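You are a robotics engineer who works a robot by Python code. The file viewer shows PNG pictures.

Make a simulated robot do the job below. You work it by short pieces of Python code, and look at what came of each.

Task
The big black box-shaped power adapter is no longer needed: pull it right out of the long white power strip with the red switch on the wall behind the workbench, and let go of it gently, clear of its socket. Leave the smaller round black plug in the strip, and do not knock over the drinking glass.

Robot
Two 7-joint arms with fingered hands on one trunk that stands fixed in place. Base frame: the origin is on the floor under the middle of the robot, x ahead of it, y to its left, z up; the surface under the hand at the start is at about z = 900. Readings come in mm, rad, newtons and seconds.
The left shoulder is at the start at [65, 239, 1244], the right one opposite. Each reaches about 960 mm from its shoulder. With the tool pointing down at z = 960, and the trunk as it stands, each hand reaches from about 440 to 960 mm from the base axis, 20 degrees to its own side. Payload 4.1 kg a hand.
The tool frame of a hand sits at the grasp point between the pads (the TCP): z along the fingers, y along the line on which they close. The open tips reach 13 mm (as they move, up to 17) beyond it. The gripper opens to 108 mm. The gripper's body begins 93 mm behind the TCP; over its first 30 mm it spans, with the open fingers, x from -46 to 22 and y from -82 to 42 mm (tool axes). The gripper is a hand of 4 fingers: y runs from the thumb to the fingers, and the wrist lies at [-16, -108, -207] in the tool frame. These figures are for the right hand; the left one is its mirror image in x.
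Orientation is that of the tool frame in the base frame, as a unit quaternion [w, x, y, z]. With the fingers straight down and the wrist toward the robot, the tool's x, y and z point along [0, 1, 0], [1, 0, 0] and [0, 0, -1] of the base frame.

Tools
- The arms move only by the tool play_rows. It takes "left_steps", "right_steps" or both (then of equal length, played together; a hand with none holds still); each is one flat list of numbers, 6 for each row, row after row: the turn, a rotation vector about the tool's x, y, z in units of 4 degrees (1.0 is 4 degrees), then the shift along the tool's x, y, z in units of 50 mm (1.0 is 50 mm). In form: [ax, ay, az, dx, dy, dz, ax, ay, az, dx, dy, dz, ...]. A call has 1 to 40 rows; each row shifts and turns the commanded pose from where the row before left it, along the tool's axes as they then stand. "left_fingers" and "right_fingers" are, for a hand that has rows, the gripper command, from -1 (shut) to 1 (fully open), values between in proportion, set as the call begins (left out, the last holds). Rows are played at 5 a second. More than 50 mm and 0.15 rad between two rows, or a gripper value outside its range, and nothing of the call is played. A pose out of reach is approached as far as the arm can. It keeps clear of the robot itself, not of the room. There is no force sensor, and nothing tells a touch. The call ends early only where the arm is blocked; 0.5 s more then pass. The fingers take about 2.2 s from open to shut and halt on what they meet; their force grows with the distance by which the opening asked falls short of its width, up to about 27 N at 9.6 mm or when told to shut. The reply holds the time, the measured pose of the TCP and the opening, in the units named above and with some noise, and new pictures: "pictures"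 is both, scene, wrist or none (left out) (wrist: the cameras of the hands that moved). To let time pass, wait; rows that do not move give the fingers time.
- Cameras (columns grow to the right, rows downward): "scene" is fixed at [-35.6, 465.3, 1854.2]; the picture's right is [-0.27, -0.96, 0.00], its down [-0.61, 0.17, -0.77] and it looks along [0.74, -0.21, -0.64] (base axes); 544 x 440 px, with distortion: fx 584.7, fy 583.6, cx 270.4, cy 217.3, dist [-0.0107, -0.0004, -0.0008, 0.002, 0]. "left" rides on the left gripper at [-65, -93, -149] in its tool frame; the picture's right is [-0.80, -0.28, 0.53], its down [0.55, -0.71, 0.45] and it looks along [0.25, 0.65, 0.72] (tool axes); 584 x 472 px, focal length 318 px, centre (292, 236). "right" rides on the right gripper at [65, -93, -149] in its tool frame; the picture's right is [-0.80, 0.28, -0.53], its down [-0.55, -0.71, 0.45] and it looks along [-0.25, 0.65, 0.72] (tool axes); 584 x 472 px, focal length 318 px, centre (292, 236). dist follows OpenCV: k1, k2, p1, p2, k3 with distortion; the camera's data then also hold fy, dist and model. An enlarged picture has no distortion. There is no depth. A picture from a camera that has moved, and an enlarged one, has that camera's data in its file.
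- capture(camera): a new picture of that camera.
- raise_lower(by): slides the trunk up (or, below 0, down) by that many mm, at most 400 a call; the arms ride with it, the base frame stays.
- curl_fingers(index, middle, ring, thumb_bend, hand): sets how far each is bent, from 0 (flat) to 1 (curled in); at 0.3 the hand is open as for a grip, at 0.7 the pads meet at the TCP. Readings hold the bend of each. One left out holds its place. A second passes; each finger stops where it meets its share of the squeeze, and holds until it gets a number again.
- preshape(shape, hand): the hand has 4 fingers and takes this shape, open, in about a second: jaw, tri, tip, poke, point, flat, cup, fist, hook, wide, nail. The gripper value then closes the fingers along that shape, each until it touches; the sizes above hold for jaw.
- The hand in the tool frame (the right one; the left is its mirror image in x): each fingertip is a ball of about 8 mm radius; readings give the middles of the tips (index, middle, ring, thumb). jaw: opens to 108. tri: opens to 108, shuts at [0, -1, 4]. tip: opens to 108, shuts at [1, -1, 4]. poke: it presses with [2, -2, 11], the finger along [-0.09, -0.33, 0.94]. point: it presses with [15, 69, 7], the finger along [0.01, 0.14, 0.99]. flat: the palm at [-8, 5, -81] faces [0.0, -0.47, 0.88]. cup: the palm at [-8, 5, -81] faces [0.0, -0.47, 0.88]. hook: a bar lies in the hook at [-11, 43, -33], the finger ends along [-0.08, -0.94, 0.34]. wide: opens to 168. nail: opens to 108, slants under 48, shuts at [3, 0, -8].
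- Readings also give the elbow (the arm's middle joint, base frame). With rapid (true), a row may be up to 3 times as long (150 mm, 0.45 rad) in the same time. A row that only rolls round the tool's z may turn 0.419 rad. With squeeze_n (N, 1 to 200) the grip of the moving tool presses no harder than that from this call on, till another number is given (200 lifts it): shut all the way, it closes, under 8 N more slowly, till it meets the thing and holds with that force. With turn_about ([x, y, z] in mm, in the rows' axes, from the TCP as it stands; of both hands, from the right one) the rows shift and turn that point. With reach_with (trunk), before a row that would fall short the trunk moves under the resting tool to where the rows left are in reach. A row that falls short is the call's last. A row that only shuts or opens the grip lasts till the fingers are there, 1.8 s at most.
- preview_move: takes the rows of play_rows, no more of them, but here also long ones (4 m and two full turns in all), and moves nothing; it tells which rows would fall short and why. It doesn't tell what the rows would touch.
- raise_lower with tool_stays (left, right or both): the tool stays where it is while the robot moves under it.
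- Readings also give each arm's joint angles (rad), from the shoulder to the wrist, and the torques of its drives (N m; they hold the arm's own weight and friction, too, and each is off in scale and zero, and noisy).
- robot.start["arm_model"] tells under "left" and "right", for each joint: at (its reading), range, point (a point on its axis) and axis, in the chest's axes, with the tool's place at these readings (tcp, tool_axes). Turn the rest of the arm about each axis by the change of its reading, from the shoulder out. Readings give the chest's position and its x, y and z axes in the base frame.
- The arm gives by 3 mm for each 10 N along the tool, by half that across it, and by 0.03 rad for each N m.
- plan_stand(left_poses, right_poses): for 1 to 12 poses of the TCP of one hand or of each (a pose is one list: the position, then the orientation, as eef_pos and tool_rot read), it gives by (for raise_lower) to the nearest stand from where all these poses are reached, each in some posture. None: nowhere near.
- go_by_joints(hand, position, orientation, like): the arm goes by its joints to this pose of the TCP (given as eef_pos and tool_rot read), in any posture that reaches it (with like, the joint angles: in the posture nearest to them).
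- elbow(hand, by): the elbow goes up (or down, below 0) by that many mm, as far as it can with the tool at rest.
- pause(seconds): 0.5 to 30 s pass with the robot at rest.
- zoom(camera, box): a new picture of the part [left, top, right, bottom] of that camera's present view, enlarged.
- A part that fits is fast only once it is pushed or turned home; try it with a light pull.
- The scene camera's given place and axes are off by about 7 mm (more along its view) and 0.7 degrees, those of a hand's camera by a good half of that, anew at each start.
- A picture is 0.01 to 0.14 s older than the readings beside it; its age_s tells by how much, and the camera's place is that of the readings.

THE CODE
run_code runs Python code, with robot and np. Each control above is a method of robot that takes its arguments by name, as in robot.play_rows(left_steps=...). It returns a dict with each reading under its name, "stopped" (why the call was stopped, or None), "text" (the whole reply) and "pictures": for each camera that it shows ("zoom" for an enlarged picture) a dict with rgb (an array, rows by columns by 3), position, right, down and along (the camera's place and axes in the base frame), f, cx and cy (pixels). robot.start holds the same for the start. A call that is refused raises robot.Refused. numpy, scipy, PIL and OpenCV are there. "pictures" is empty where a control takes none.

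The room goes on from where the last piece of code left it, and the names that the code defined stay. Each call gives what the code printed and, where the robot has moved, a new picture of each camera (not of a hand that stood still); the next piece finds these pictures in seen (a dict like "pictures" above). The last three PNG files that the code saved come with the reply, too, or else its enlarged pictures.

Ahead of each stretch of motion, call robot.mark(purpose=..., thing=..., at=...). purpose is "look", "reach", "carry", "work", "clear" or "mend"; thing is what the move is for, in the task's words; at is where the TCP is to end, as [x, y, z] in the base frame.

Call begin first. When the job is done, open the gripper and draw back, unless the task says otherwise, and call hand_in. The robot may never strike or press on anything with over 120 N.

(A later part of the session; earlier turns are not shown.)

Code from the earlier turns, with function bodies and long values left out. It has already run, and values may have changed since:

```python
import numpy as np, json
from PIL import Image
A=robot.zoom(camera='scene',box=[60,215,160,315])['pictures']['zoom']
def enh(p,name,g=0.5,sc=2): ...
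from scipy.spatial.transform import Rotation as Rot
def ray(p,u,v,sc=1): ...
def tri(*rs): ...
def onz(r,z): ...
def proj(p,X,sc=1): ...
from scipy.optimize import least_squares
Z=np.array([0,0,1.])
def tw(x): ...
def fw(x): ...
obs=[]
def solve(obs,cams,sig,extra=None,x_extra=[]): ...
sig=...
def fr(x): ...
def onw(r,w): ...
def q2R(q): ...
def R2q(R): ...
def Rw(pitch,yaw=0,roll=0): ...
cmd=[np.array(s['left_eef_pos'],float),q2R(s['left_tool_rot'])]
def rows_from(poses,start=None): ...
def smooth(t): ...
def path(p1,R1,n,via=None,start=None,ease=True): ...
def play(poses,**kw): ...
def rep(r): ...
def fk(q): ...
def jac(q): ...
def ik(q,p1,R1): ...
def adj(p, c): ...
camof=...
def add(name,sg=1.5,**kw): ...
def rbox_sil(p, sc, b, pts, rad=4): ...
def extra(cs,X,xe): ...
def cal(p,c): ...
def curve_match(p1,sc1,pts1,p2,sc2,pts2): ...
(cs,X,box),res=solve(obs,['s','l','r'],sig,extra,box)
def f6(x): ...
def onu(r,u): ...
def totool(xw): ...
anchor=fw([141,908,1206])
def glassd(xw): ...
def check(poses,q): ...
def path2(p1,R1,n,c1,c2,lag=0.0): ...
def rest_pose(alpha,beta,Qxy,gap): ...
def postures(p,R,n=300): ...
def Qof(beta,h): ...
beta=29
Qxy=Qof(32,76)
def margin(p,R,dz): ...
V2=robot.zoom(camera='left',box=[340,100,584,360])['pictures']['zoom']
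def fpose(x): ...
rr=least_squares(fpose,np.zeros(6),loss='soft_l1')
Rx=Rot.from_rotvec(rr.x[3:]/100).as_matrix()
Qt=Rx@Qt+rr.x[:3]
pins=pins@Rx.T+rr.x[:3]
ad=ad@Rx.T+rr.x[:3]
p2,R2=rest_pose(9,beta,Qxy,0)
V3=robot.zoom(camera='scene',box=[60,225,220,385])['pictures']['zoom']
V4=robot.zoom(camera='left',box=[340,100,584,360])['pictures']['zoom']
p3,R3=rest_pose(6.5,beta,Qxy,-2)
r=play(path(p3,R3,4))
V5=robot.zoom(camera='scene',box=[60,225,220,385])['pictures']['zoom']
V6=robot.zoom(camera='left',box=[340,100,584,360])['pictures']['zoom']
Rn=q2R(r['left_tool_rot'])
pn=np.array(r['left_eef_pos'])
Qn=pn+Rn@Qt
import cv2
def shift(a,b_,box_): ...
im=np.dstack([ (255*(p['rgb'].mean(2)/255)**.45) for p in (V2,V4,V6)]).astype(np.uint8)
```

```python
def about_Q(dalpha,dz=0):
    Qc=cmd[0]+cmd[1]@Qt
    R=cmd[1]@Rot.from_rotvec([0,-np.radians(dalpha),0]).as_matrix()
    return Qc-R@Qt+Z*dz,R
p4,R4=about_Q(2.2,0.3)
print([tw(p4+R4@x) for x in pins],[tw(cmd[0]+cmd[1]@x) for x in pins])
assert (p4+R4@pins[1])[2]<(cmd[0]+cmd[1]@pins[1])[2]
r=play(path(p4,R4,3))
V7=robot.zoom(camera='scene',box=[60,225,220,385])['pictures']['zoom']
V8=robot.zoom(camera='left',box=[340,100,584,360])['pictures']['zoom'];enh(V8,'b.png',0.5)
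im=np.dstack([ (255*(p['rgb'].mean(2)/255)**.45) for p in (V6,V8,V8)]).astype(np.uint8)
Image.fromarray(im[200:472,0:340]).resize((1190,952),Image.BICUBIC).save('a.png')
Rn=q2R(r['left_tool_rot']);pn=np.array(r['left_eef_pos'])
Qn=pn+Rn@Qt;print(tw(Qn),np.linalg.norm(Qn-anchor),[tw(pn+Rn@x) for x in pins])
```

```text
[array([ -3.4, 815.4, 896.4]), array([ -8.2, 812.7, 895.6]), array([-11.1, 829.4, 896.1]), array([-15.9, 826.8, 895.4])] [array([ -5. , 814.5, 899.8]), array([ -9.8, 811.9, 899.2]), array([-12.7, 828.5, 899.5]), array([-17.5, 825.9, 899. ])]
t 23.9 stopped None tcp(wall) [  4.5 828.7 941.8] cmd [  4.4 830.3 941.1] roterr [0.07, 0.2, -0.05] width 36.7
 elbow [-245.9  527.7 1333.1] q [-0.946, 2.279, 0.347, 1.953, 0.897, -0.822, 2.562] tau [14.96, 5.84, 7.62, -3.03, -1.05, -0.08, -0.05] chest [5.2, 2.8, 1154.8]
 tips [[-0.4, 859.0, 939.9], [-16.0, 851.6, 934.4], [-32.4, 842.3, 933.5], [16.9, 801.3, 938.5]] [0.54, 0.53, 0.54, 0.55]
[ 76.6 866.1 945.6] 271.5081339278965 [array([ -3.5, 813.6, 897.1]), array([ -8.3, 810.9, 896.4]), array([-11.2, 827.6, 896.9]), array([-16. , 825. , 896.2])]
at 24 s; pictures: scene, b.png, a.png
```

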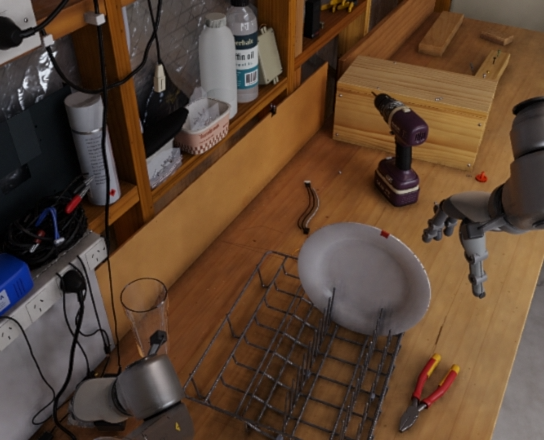

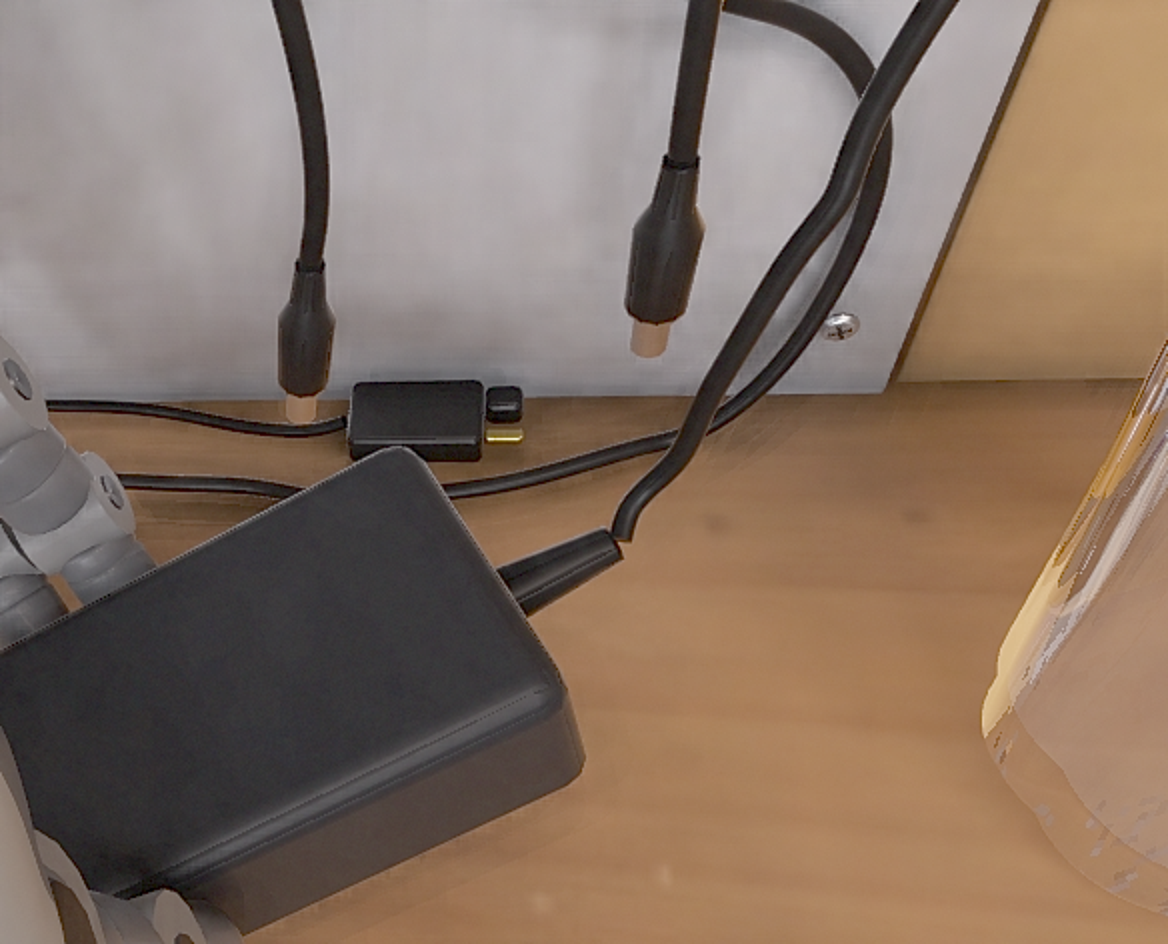

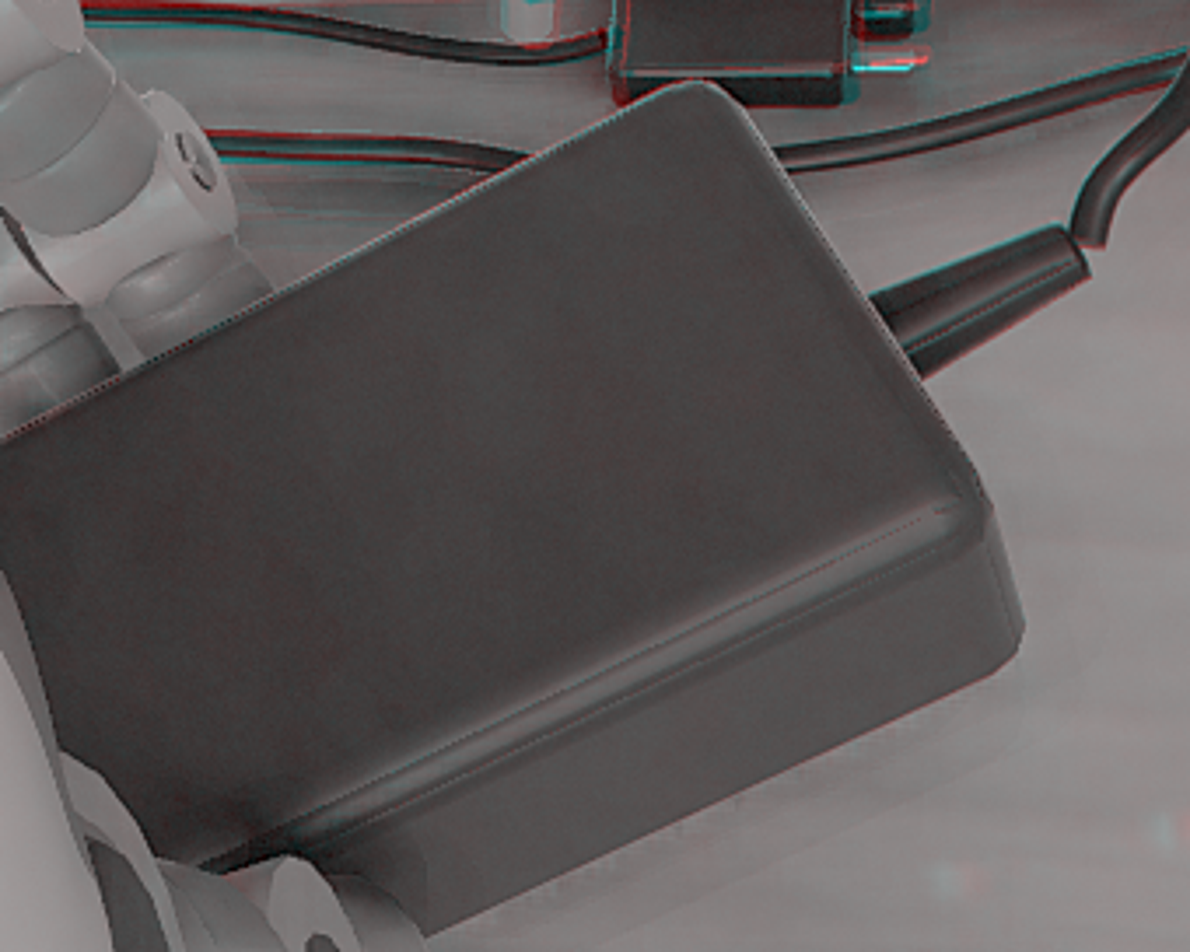

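```python
camof.update(V8='l')
add('t_corner',4,V2=(797,520),V4=(875,420),V6=(897,380),V8=(885,392),V5=(408,672),G=(804,482))
add('screw',3,V2=(760,464),V4=(832,356),V6=(852,316),V8=(841,326),V5=(381,659))
add('gold',3,V4=(522,458),V6=(532,432),V8=(523,435),V5=(309,818),G=(785,589))
add('usb1',3,V2=(598,484),V4=(642,378),V6=(652,348),V8=(648,351),V5=(367,722),G=(795,520))
add('usb2',3,V4=(307,437),V6=(305,423),V8=(300,417),G=(770,631))
add('t_s1',4,V4=(658,892),V6=(679,873),V8=(665,875))
(cs2,X2,box2),res=solve(obs,['s','l','r'],sig,extra,box)
print(res.cost,box2)
for n in X2:
    if n.startswith('t_') or n in('gold','screw','usb1','usb2'): print(n,tw(X2[n]))
for c in cs2: print(c,cs2[c][:3],np.degrees(cs2[c][3:]).round(2).tolist())
```

```text
35.59703231791803 [  94.1  143.5  874.5  906.6 1096.7 1191.8]
gold [ 63.3 923.5 905.6]
screw [118.4 934.6 923.8]
t_ball [906.3 792.5 900.9]
t_corner [131.1 938.1 901.1]
t_kink [599.9 868.1 900.9]
t_s1 [ 85.1 835.6 901.1]
t_spot [542.7 856.1 901.1]
t_spot2 [710.9 740.4 901.3]
t_spot3 [803.1 811.  901.1]
usb1 [ 80.6 900.5 954.6]
usb2 [ 24.8 896.3 944. ]
s [-5.2 -1.2  0.7] [-0.28, 0.13, -0.11]
l [-1.4 -3.3  7.2] [0.04, 0.02, -0.26]
r [ 0.4 -0.4  0.2] [-0.11, 0.01, -0.03]
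at 24 s; pictures: none, as the robot has not moved
```

```python
def settle(da,n=4,dz=0):
    global r,Vp
    p4,R4=about_Q(da,dz)
    r=play(path(p4,R4,n))
    Vn=robot.zoom(camera='left',box=[340,100,584,360])['pictures']['zoom'];enh(Vn,'b.png',0.5)
    im=np.dstack([ (255*(p['rgb'].mean(2)/255)**.45) for p in (Vp,Vn,Vn)]).astype(np.uint8)
    Image.fromarray(im[200:472,0:340]).resize((1190,952),Image.BICUBIC).save('a.png');Vp=Vn
    Rn=q2R(r['left_tool_rot']);pn=np.array(r['left_eef_pos'])
    Qn=pn+Rn@Qt;print(tw(Qn),np.linalg.norm(Qn-anchor),'pins',min((pn+Rn@x)[2] for x in pins),'body',min((pn+Rn@x)[2] for x in ad),r['left_fingertips'])
Vp=V8;print(r['left_fingertips'])
settle(3.0)
```

```text
[[-9.4, 28.9, 5.1], [8.7, 30.0, 4.8], [26.9, 29.8, -0.3], [3.3, -30.0, 2.4]]
t 25.2 stopped None tcp(wall) [  3.5 828.7 936.9] cmd [  4.7 830.5 936.8] roterr [-0.15, -0.17, 0.07] width 36.7
 elbow [-254.3  530.  1325.8] q [-0.983, 2.244, 0.361, 1.962, 0.787, -0.806, 2.649] tau [13.69, 6.28, 8.12, -2.85, -1.13, -0.06, -0.02] chest [5.1, 2.9, 1154.8]
 tips [[-1.2, 859.1, 935.8], [-16.6, 851.9, 929.3], [-32.9, 842.6, 927.2], [16.1, 801.4, 933.4]] [0.54, 0.53, 0.54, 0.55]
[ 75.3 865.8 945.5] 271.98375179261257 pins 890.2344642079373 body 906.4335647421435 [[-9.4, 28.9, 5.1], [8.7, 30.0, 4.8], [26.9, 29.8, -0.3], [3.3, -30.0, 2.4]]
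at 25 s; pictures: scene, left, b.png, a.png
```

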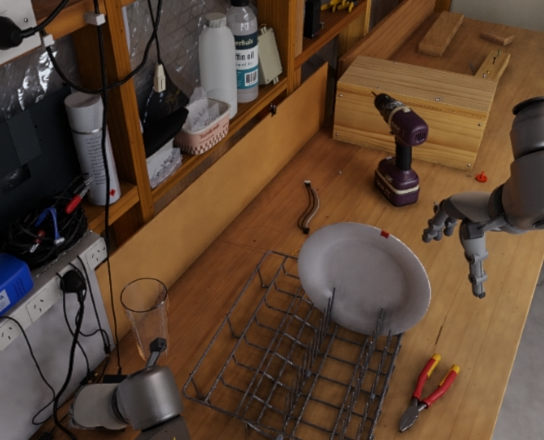

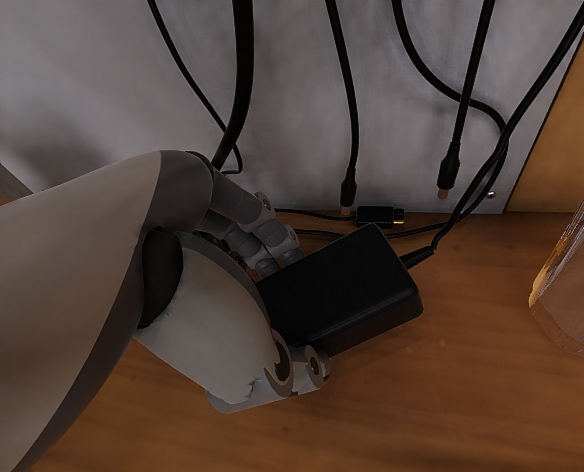

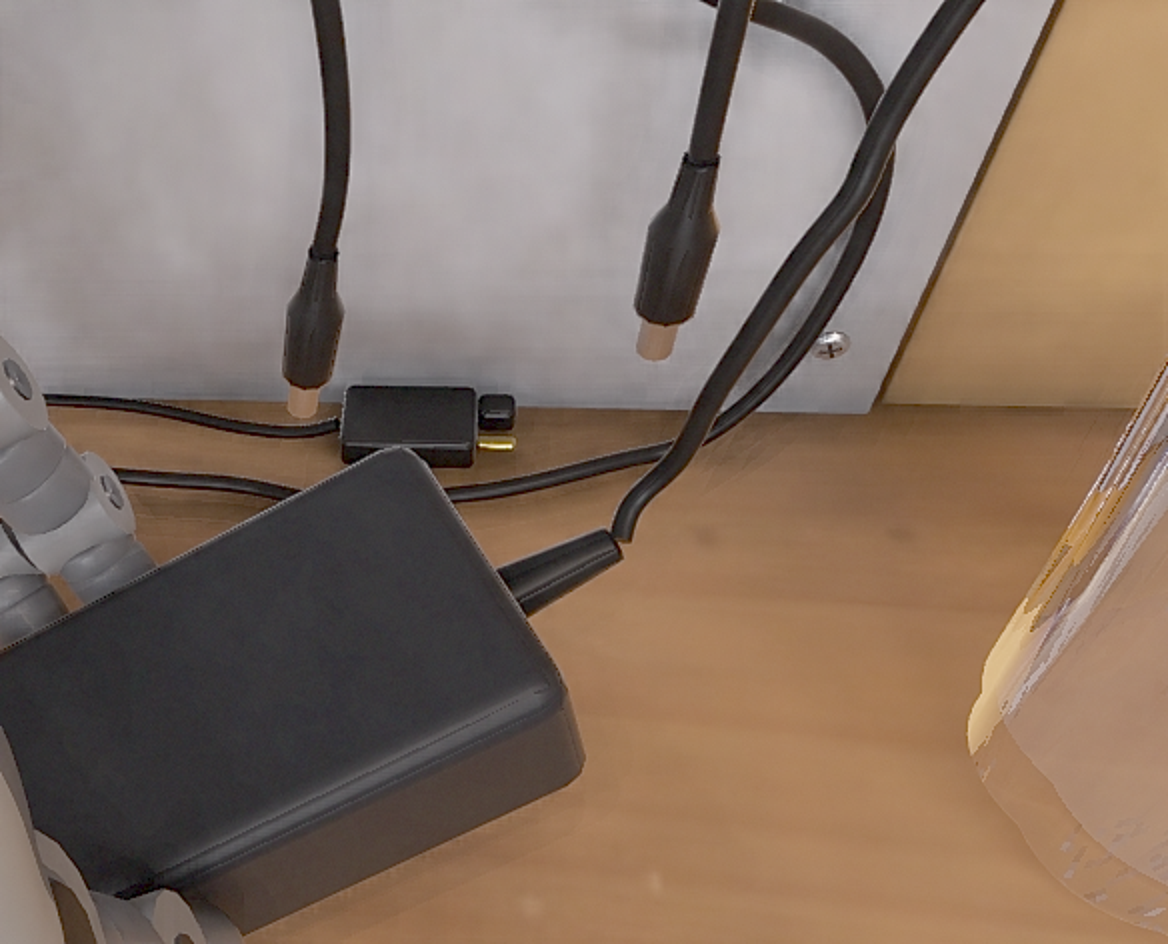

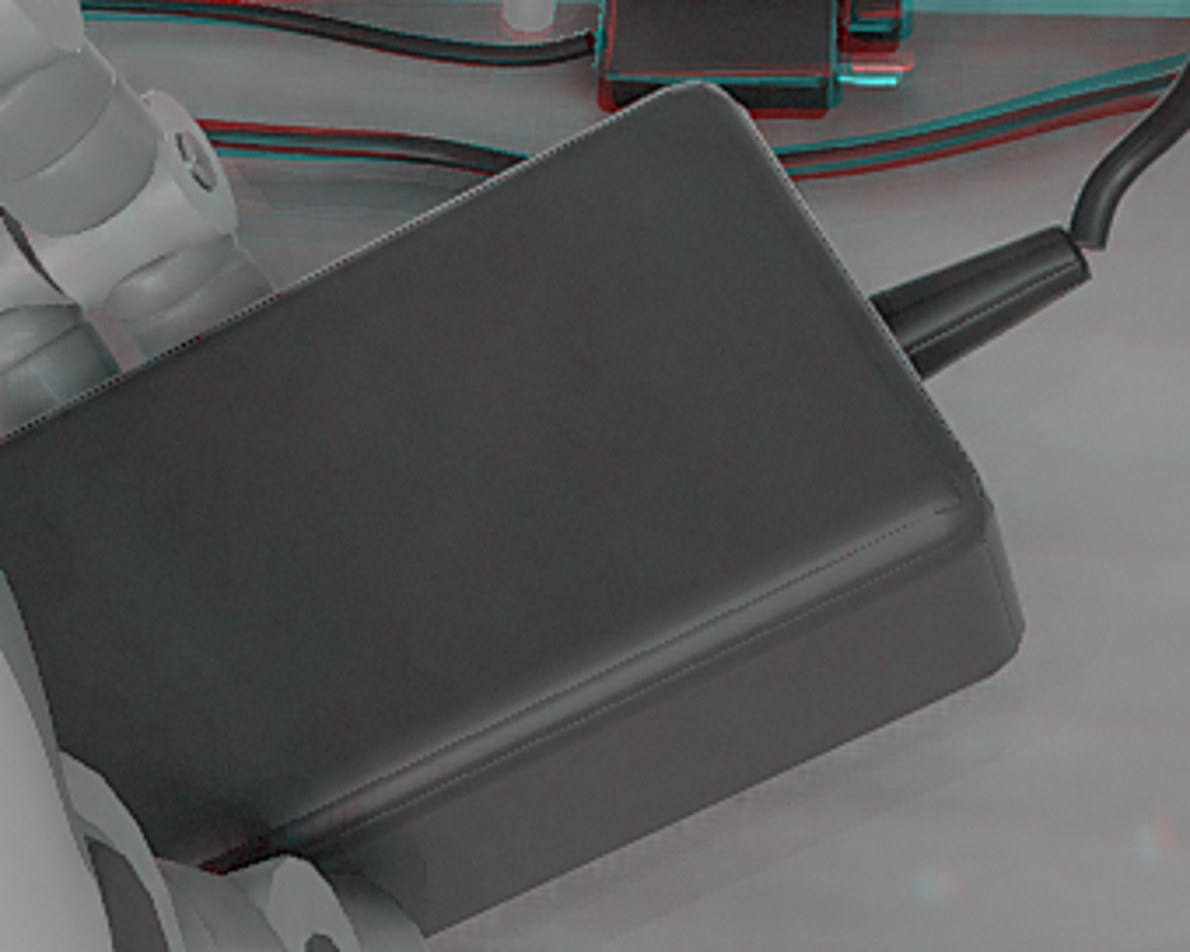

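```python
settle(3.9,5)
```

```text
t 26.7 stopped None tcp(wall) [  4.  829.6 932.6] cmd [  5.4 830.9 931.3] roterr [-0.01, -0.06, -0.09] width 36.7
 elbow [-267.9  532.2 1316.9] q [-1.025, 2.21, 0.382, 1.967, 0.677, -0.784, 2.74] tau [13.17, 5.62, 7.44, -2.19, -0.77, -0.16, -0.08] chest [5.0, 2.7, 1154.8]
 tips [[-0.8, 860.0, 932.1], [-15.7, 853.0, 924.5], [-31.8, 843.8, 921.2], [16.9, 802.4, 929.0]] [0.54, 0.53, 0.54, 0.55]
[ 75.1 866.6 946.5] 270.93644560560125 pins 884.8914998804709 body 900.3314279951643 [[-9.4, 28.9, 5.1], [8.7, 30.0, 4.8], [26.9, 29.8, -0.3], [3.3, -30.0, 2.4]]
at 27 s; pictures: scene, left, b.png, a.png
```

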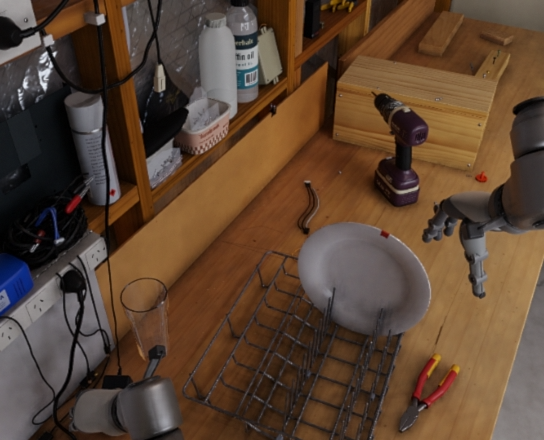

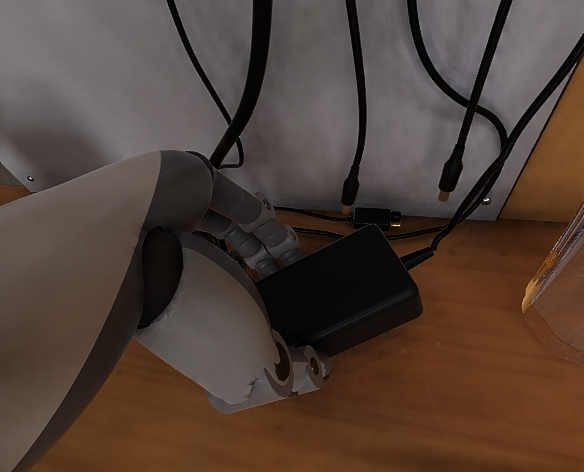

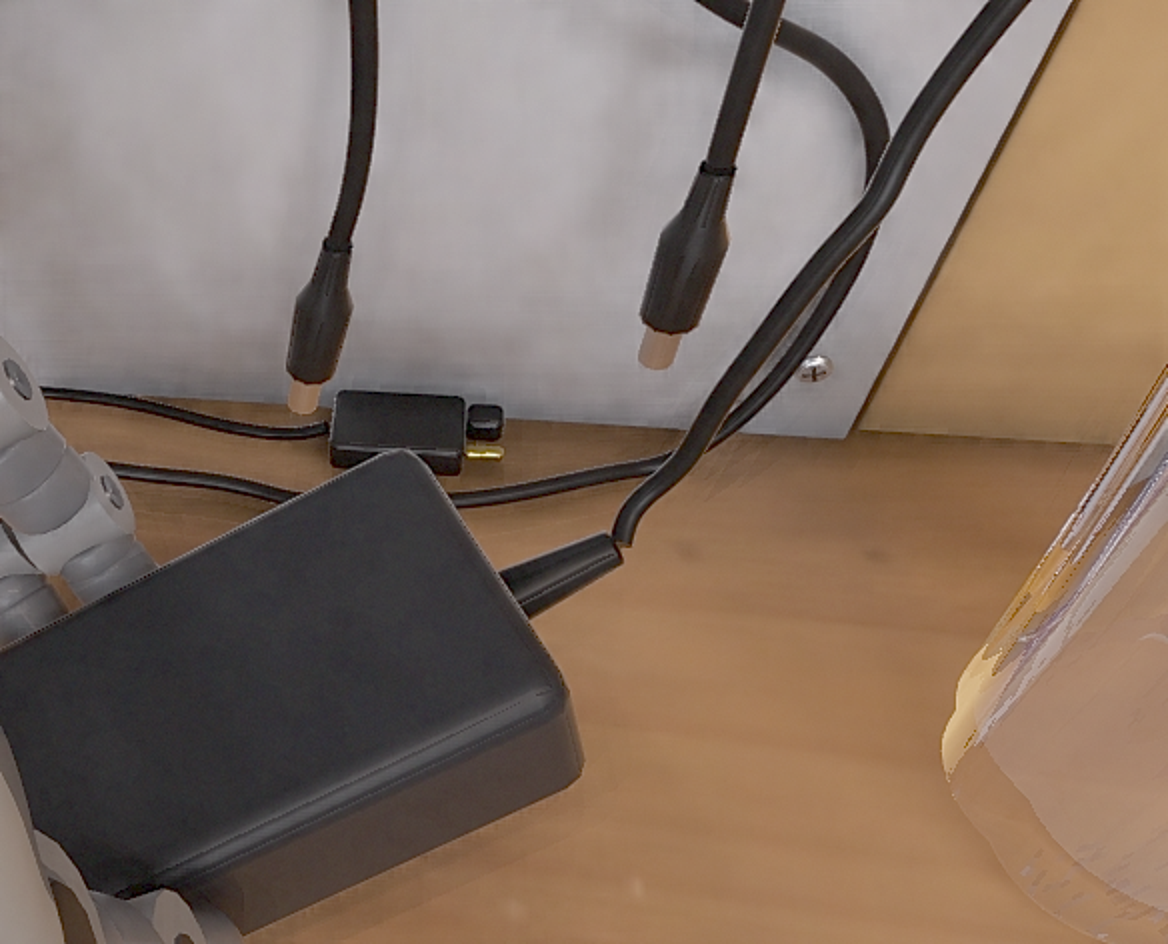

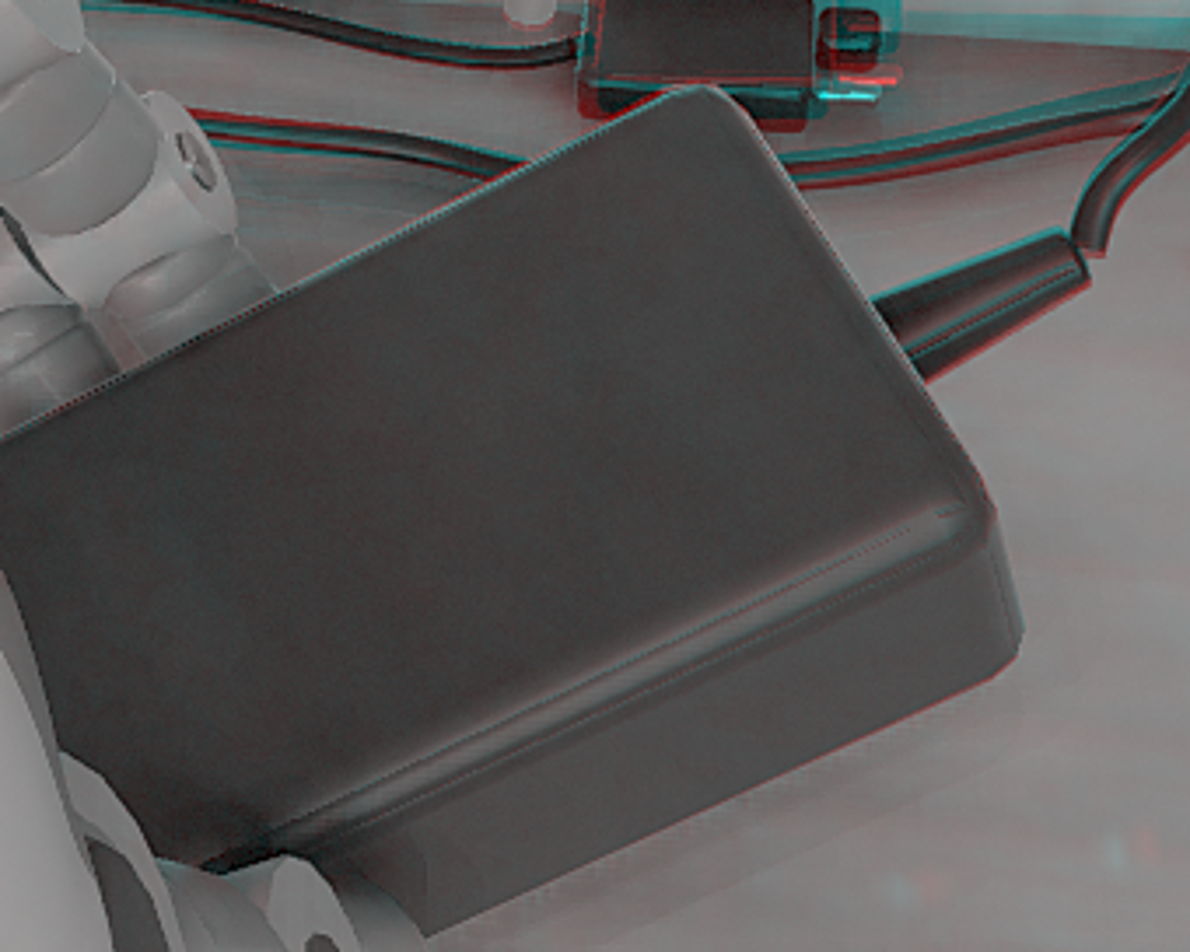

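```python
robot.mark(purpose='clear',thing='big black box-shaped power adapter',at=fw([-40,720,1130]).tolist())
r=play([(cmd[0],cmd[1])]*5,left_fingers=0.25)
Vn=robot.zoom(camera='left',box=[200,100,584,440])['pictures']['zoom'];enh(Vn,'b.png',0.5)
```

```text
t 28.8 stopped None tcp(wall) [  3.5 829.4 932.5] cmd [  5.4 830.9 931.3] roterr [-0.06, 0.18, 0.04] width 68.5
 elbow [-267.9  532.2 1316.9] q [-1.026, 2.21, 0.382, 1.965, 0.675, -0.782, 2.742] tau [13.01, 5.63, 8.28, -2.52, -1.11, -0.04, 0.01] chest [5.0, 2.9, 1154.8]
 tips [[-7.1, 871.9, 932.5], [-23.4, 862.5, 925.1], [-37.5, 854.6, 920.5], [22.5, 791.9, 927.8]] [0.44, 0.45, 0.45, 0.45]
at 29 s; pictures: scene, left, b.png
```

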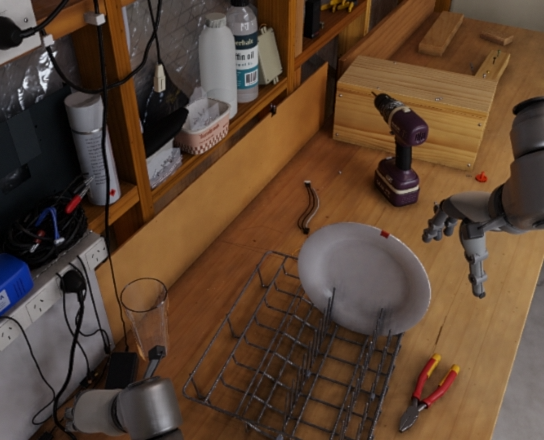

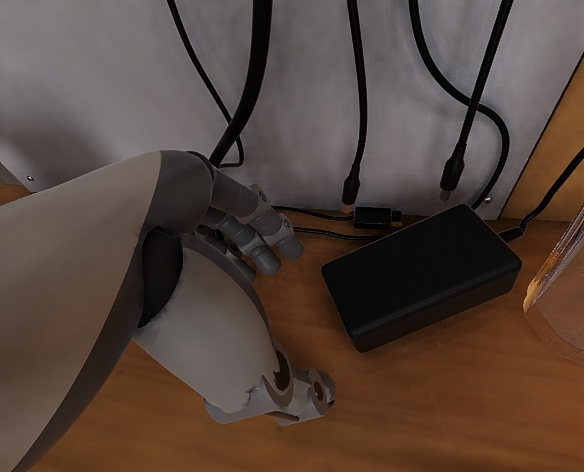

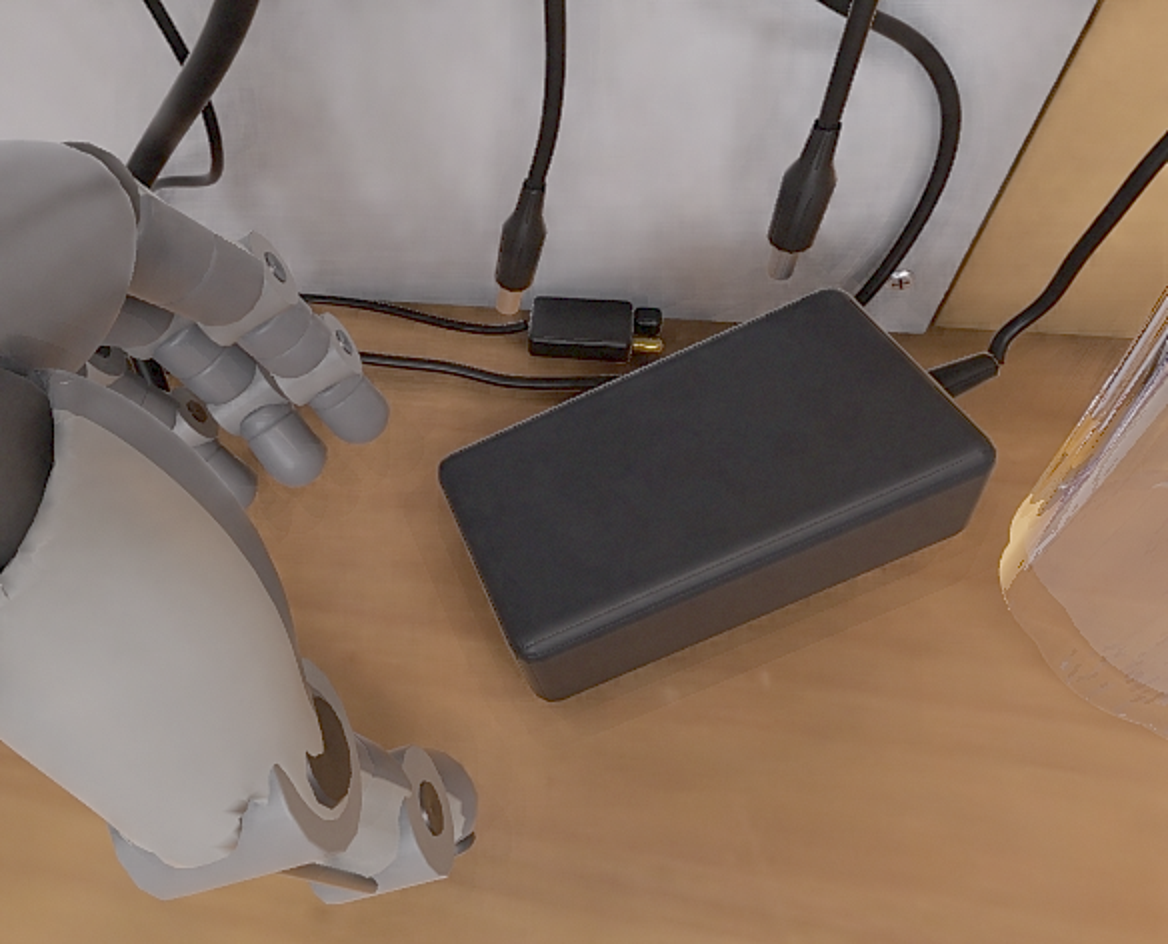

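```python
back=path2(fw([-40,720,1130]),Rw(100,90),14,cmd[0]+fw([-20,-25,70]),fw([-35,750,1090]),0.2)
pv=robot.preview_move(left_steps=rows_from(back))['text'];print(pv);assert pv.startswith('every')
r=play(back[:5])
r=play(back[5:],left_fingers=1)
Y1=robot.zoom(camera='scene',box=[40,225,240,425])['pictures']['zoom'];enh(Y1,'a.png',0.6)
Y2=robot.capture(camera='left')['pictures']['left'];enh(Y2,'b.png',0.6)
```

```text
every row is in reach
left fingertips at the last pose, as now bent (base frame): [[516.0, 560.0, 1127.0], [503.0, 573.0, 1125.0], [490.0, 585.0, 1125.0], [447.0, 510.0, 1127.0]]
t 30.8 stopped None tcp(wall) [-13.1 801.9 997.1] cmd [-11.8 802.5 995.7] roterr [-0.14, 0.07, -0.03] width 68.5
 elbow [-336.9  500.8 1293.4] q [-0.723, 1.986, 0.372, 2.112, 0.845, -0.998, 2.363] tau [10.75, 11.17, 10.06, -1.55, -1.42, 0.24, -0.02] chest [4.6, 3.0, 1154.8]
 tips [[-21.4, 844.9, 997.1], [-38.4, 836.4, 990.2], [-53.0, 829.3, 986.1], [3.7, 763.4, 992.1]] [0.44, 0.45, 0.45, 0.45]
t 33.8 stopped None tcp(wall) [ -40.9  719.5 1129.7] cmd [ -40.  720. 1130.] roterr [0.06, -0.08, 0.09] width 105.7
 elbow [-391.6  478.1 1225. ] q [-0.499, 1.703, 0.84, 2.227, 1.3, -1.485, 1.445] tau [7.0, 14.83, 10.03, -1.56, -1.66, 0.77, 0.01] chest [4.4, 2.9, 1154.9]
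 tips [[-30.5, 778.4, 1126.2], [-50.2, 782.4, 1123.2], [-67.3, 782.2, 1125.3], [-48.1, 658.2, 1126.5]] [0.31, 0.3, 0.3, 0.31]
at 34 s; pictures: scene, left, a.png, b.png
```

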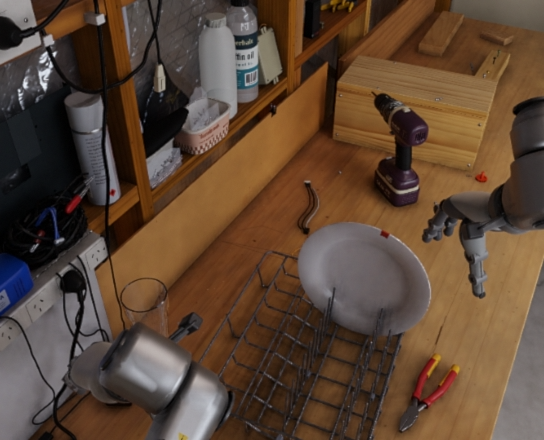

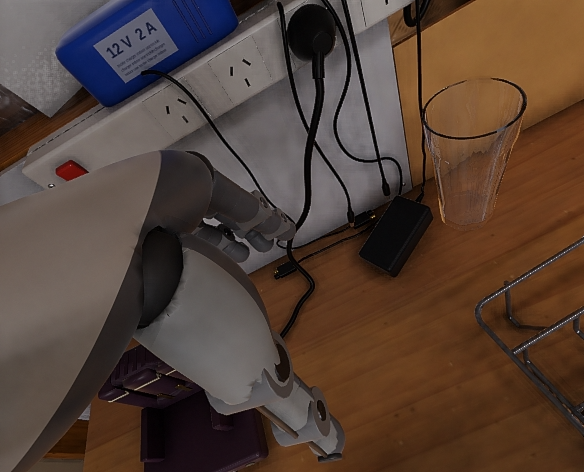

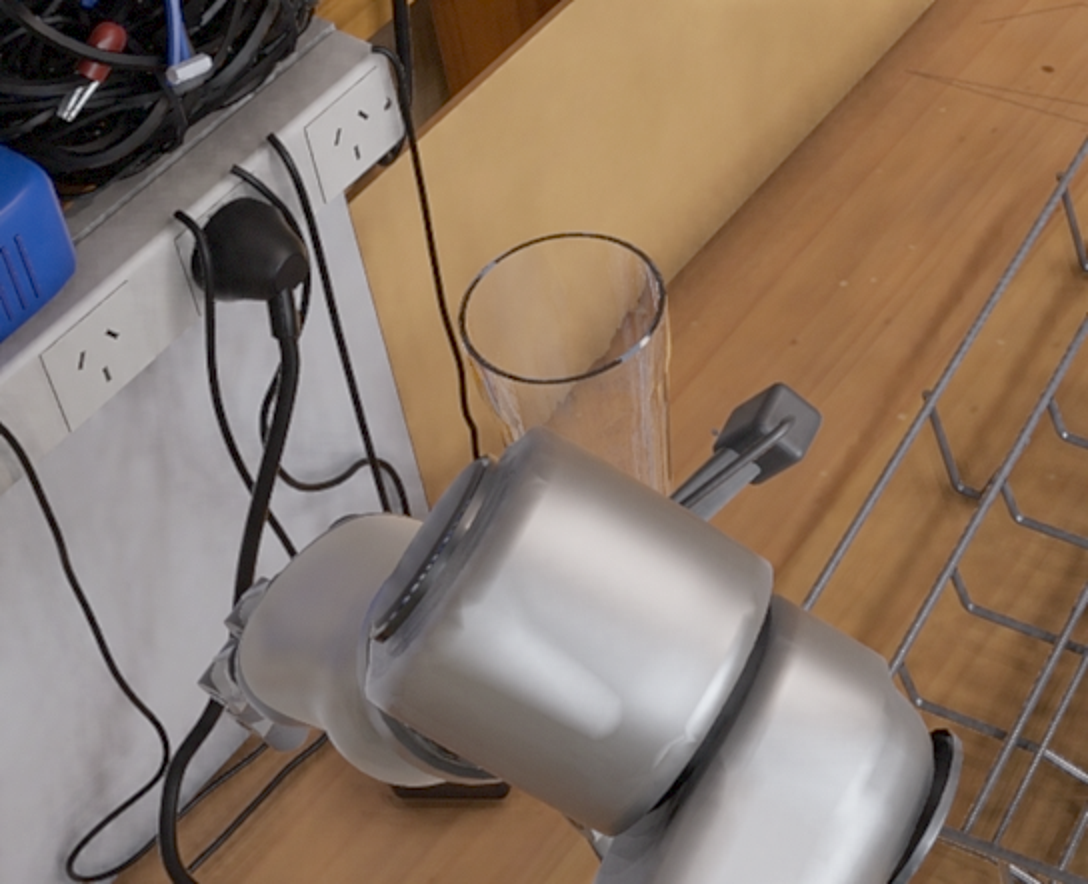

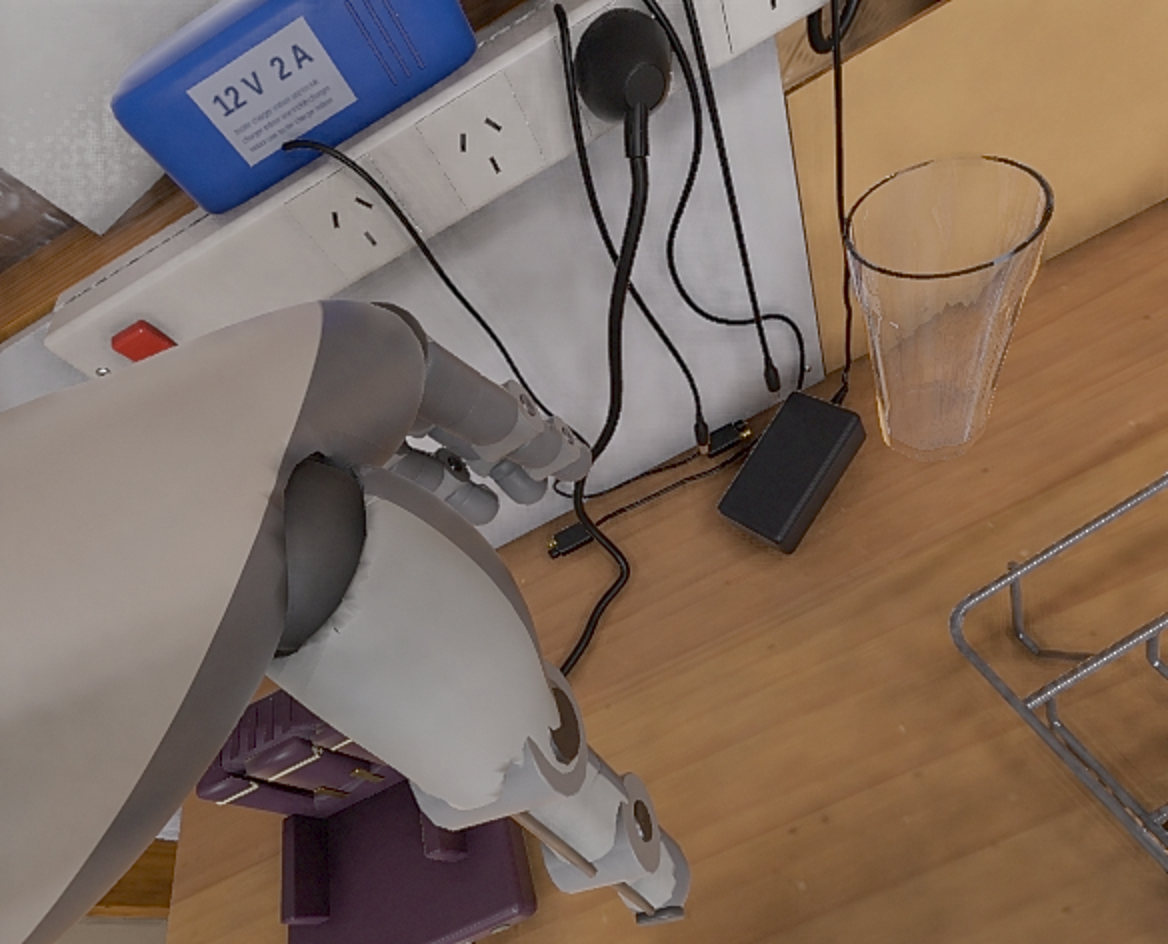

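```python
Za=robot.zoom(camera='left',box=[330,150,510,300])['pictures']['zoom']
robot.pause(seconds=1.5)
Zb=robot.zoom(camera='left',box=[330,150,510,300])['pictures']['zoom'];enh(Zb,'a.png',0.6)
print('adapter shift px',shift(Za,Zb,(80,130,330,400)))
Yc=cal(Y1,'s')
rim=[(Yc,2,[(580,234),(640,255),(663,300),(630,355),(545,381),(480,362),(461,320),(500,258)])]
g=least_squares(lambda x:fr([x[0],x[1],1066.9,x[2]]),[722,495,41]);print('glass now',tw([g.x[0],g.x[1],1066.9]),g.x[2])
rim=[(cal(A,'s'),2,[(860,557),(1000,600),(1043,680),(990,790),(820,853),(690,820),(640,730),(720,600)])]
g=least_squares(lambda x:fr([x[0],x[1],1066.9,x[2]]),[722,495,41]);print('glass at start',tw([g.x[0],g.x[1],1066.9]),g.x[2])
print('plug face',proj(Yc,X['plug face'],2))
```

```text
adapter shift px (-1.0404799383526466, -0.6652383687469978)
glass now [ 161.3  861.1 1066.9] 41.0980661949272
glass at start [ 161.4  860.9 1066.9] 41.161840922689244
plug face [291.7 272.9]
at 35 s; pictures: scene, a.png
```

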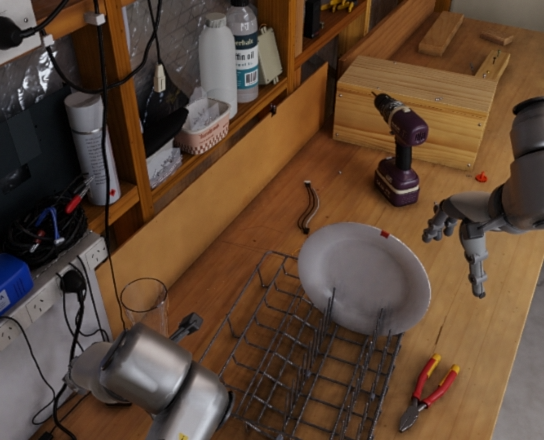

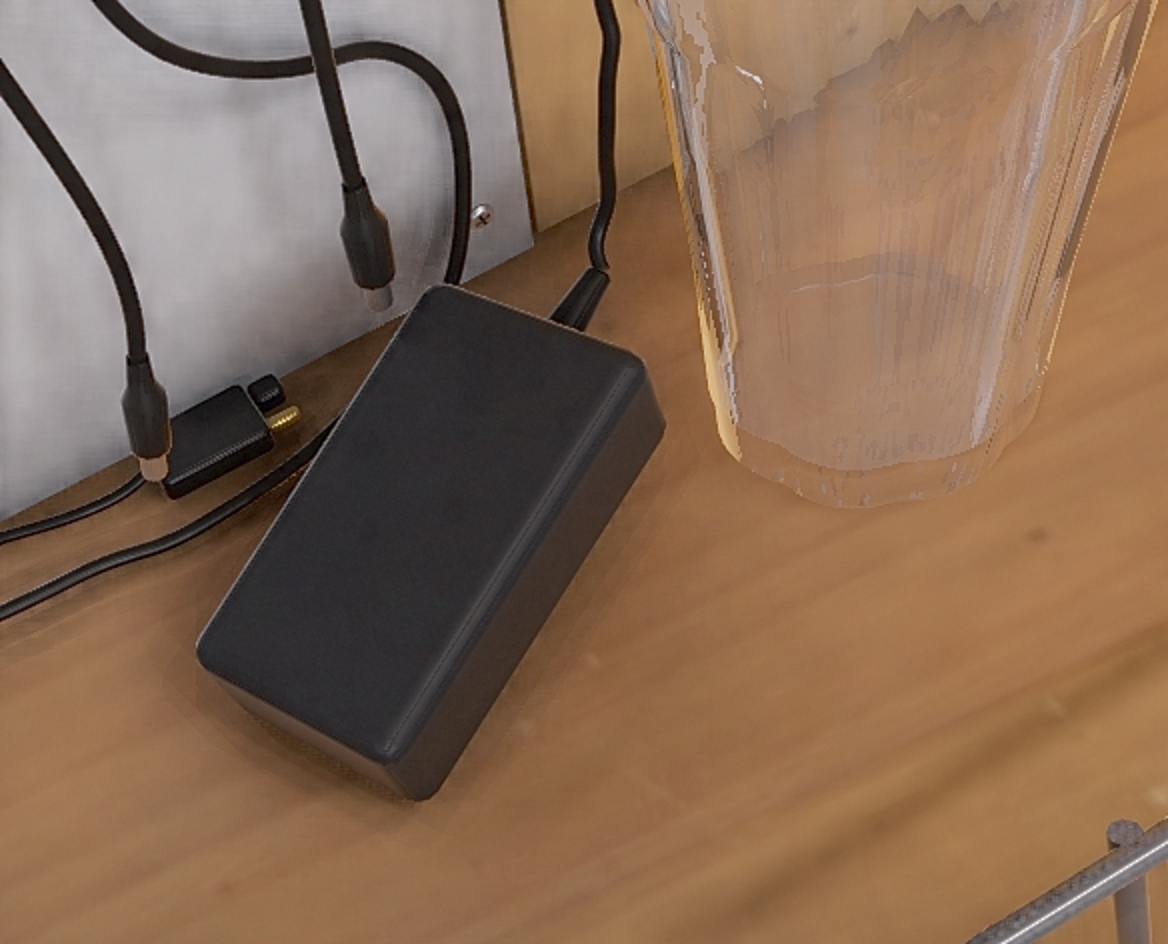

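Request:
hand_in()

```text
Handed in.
```

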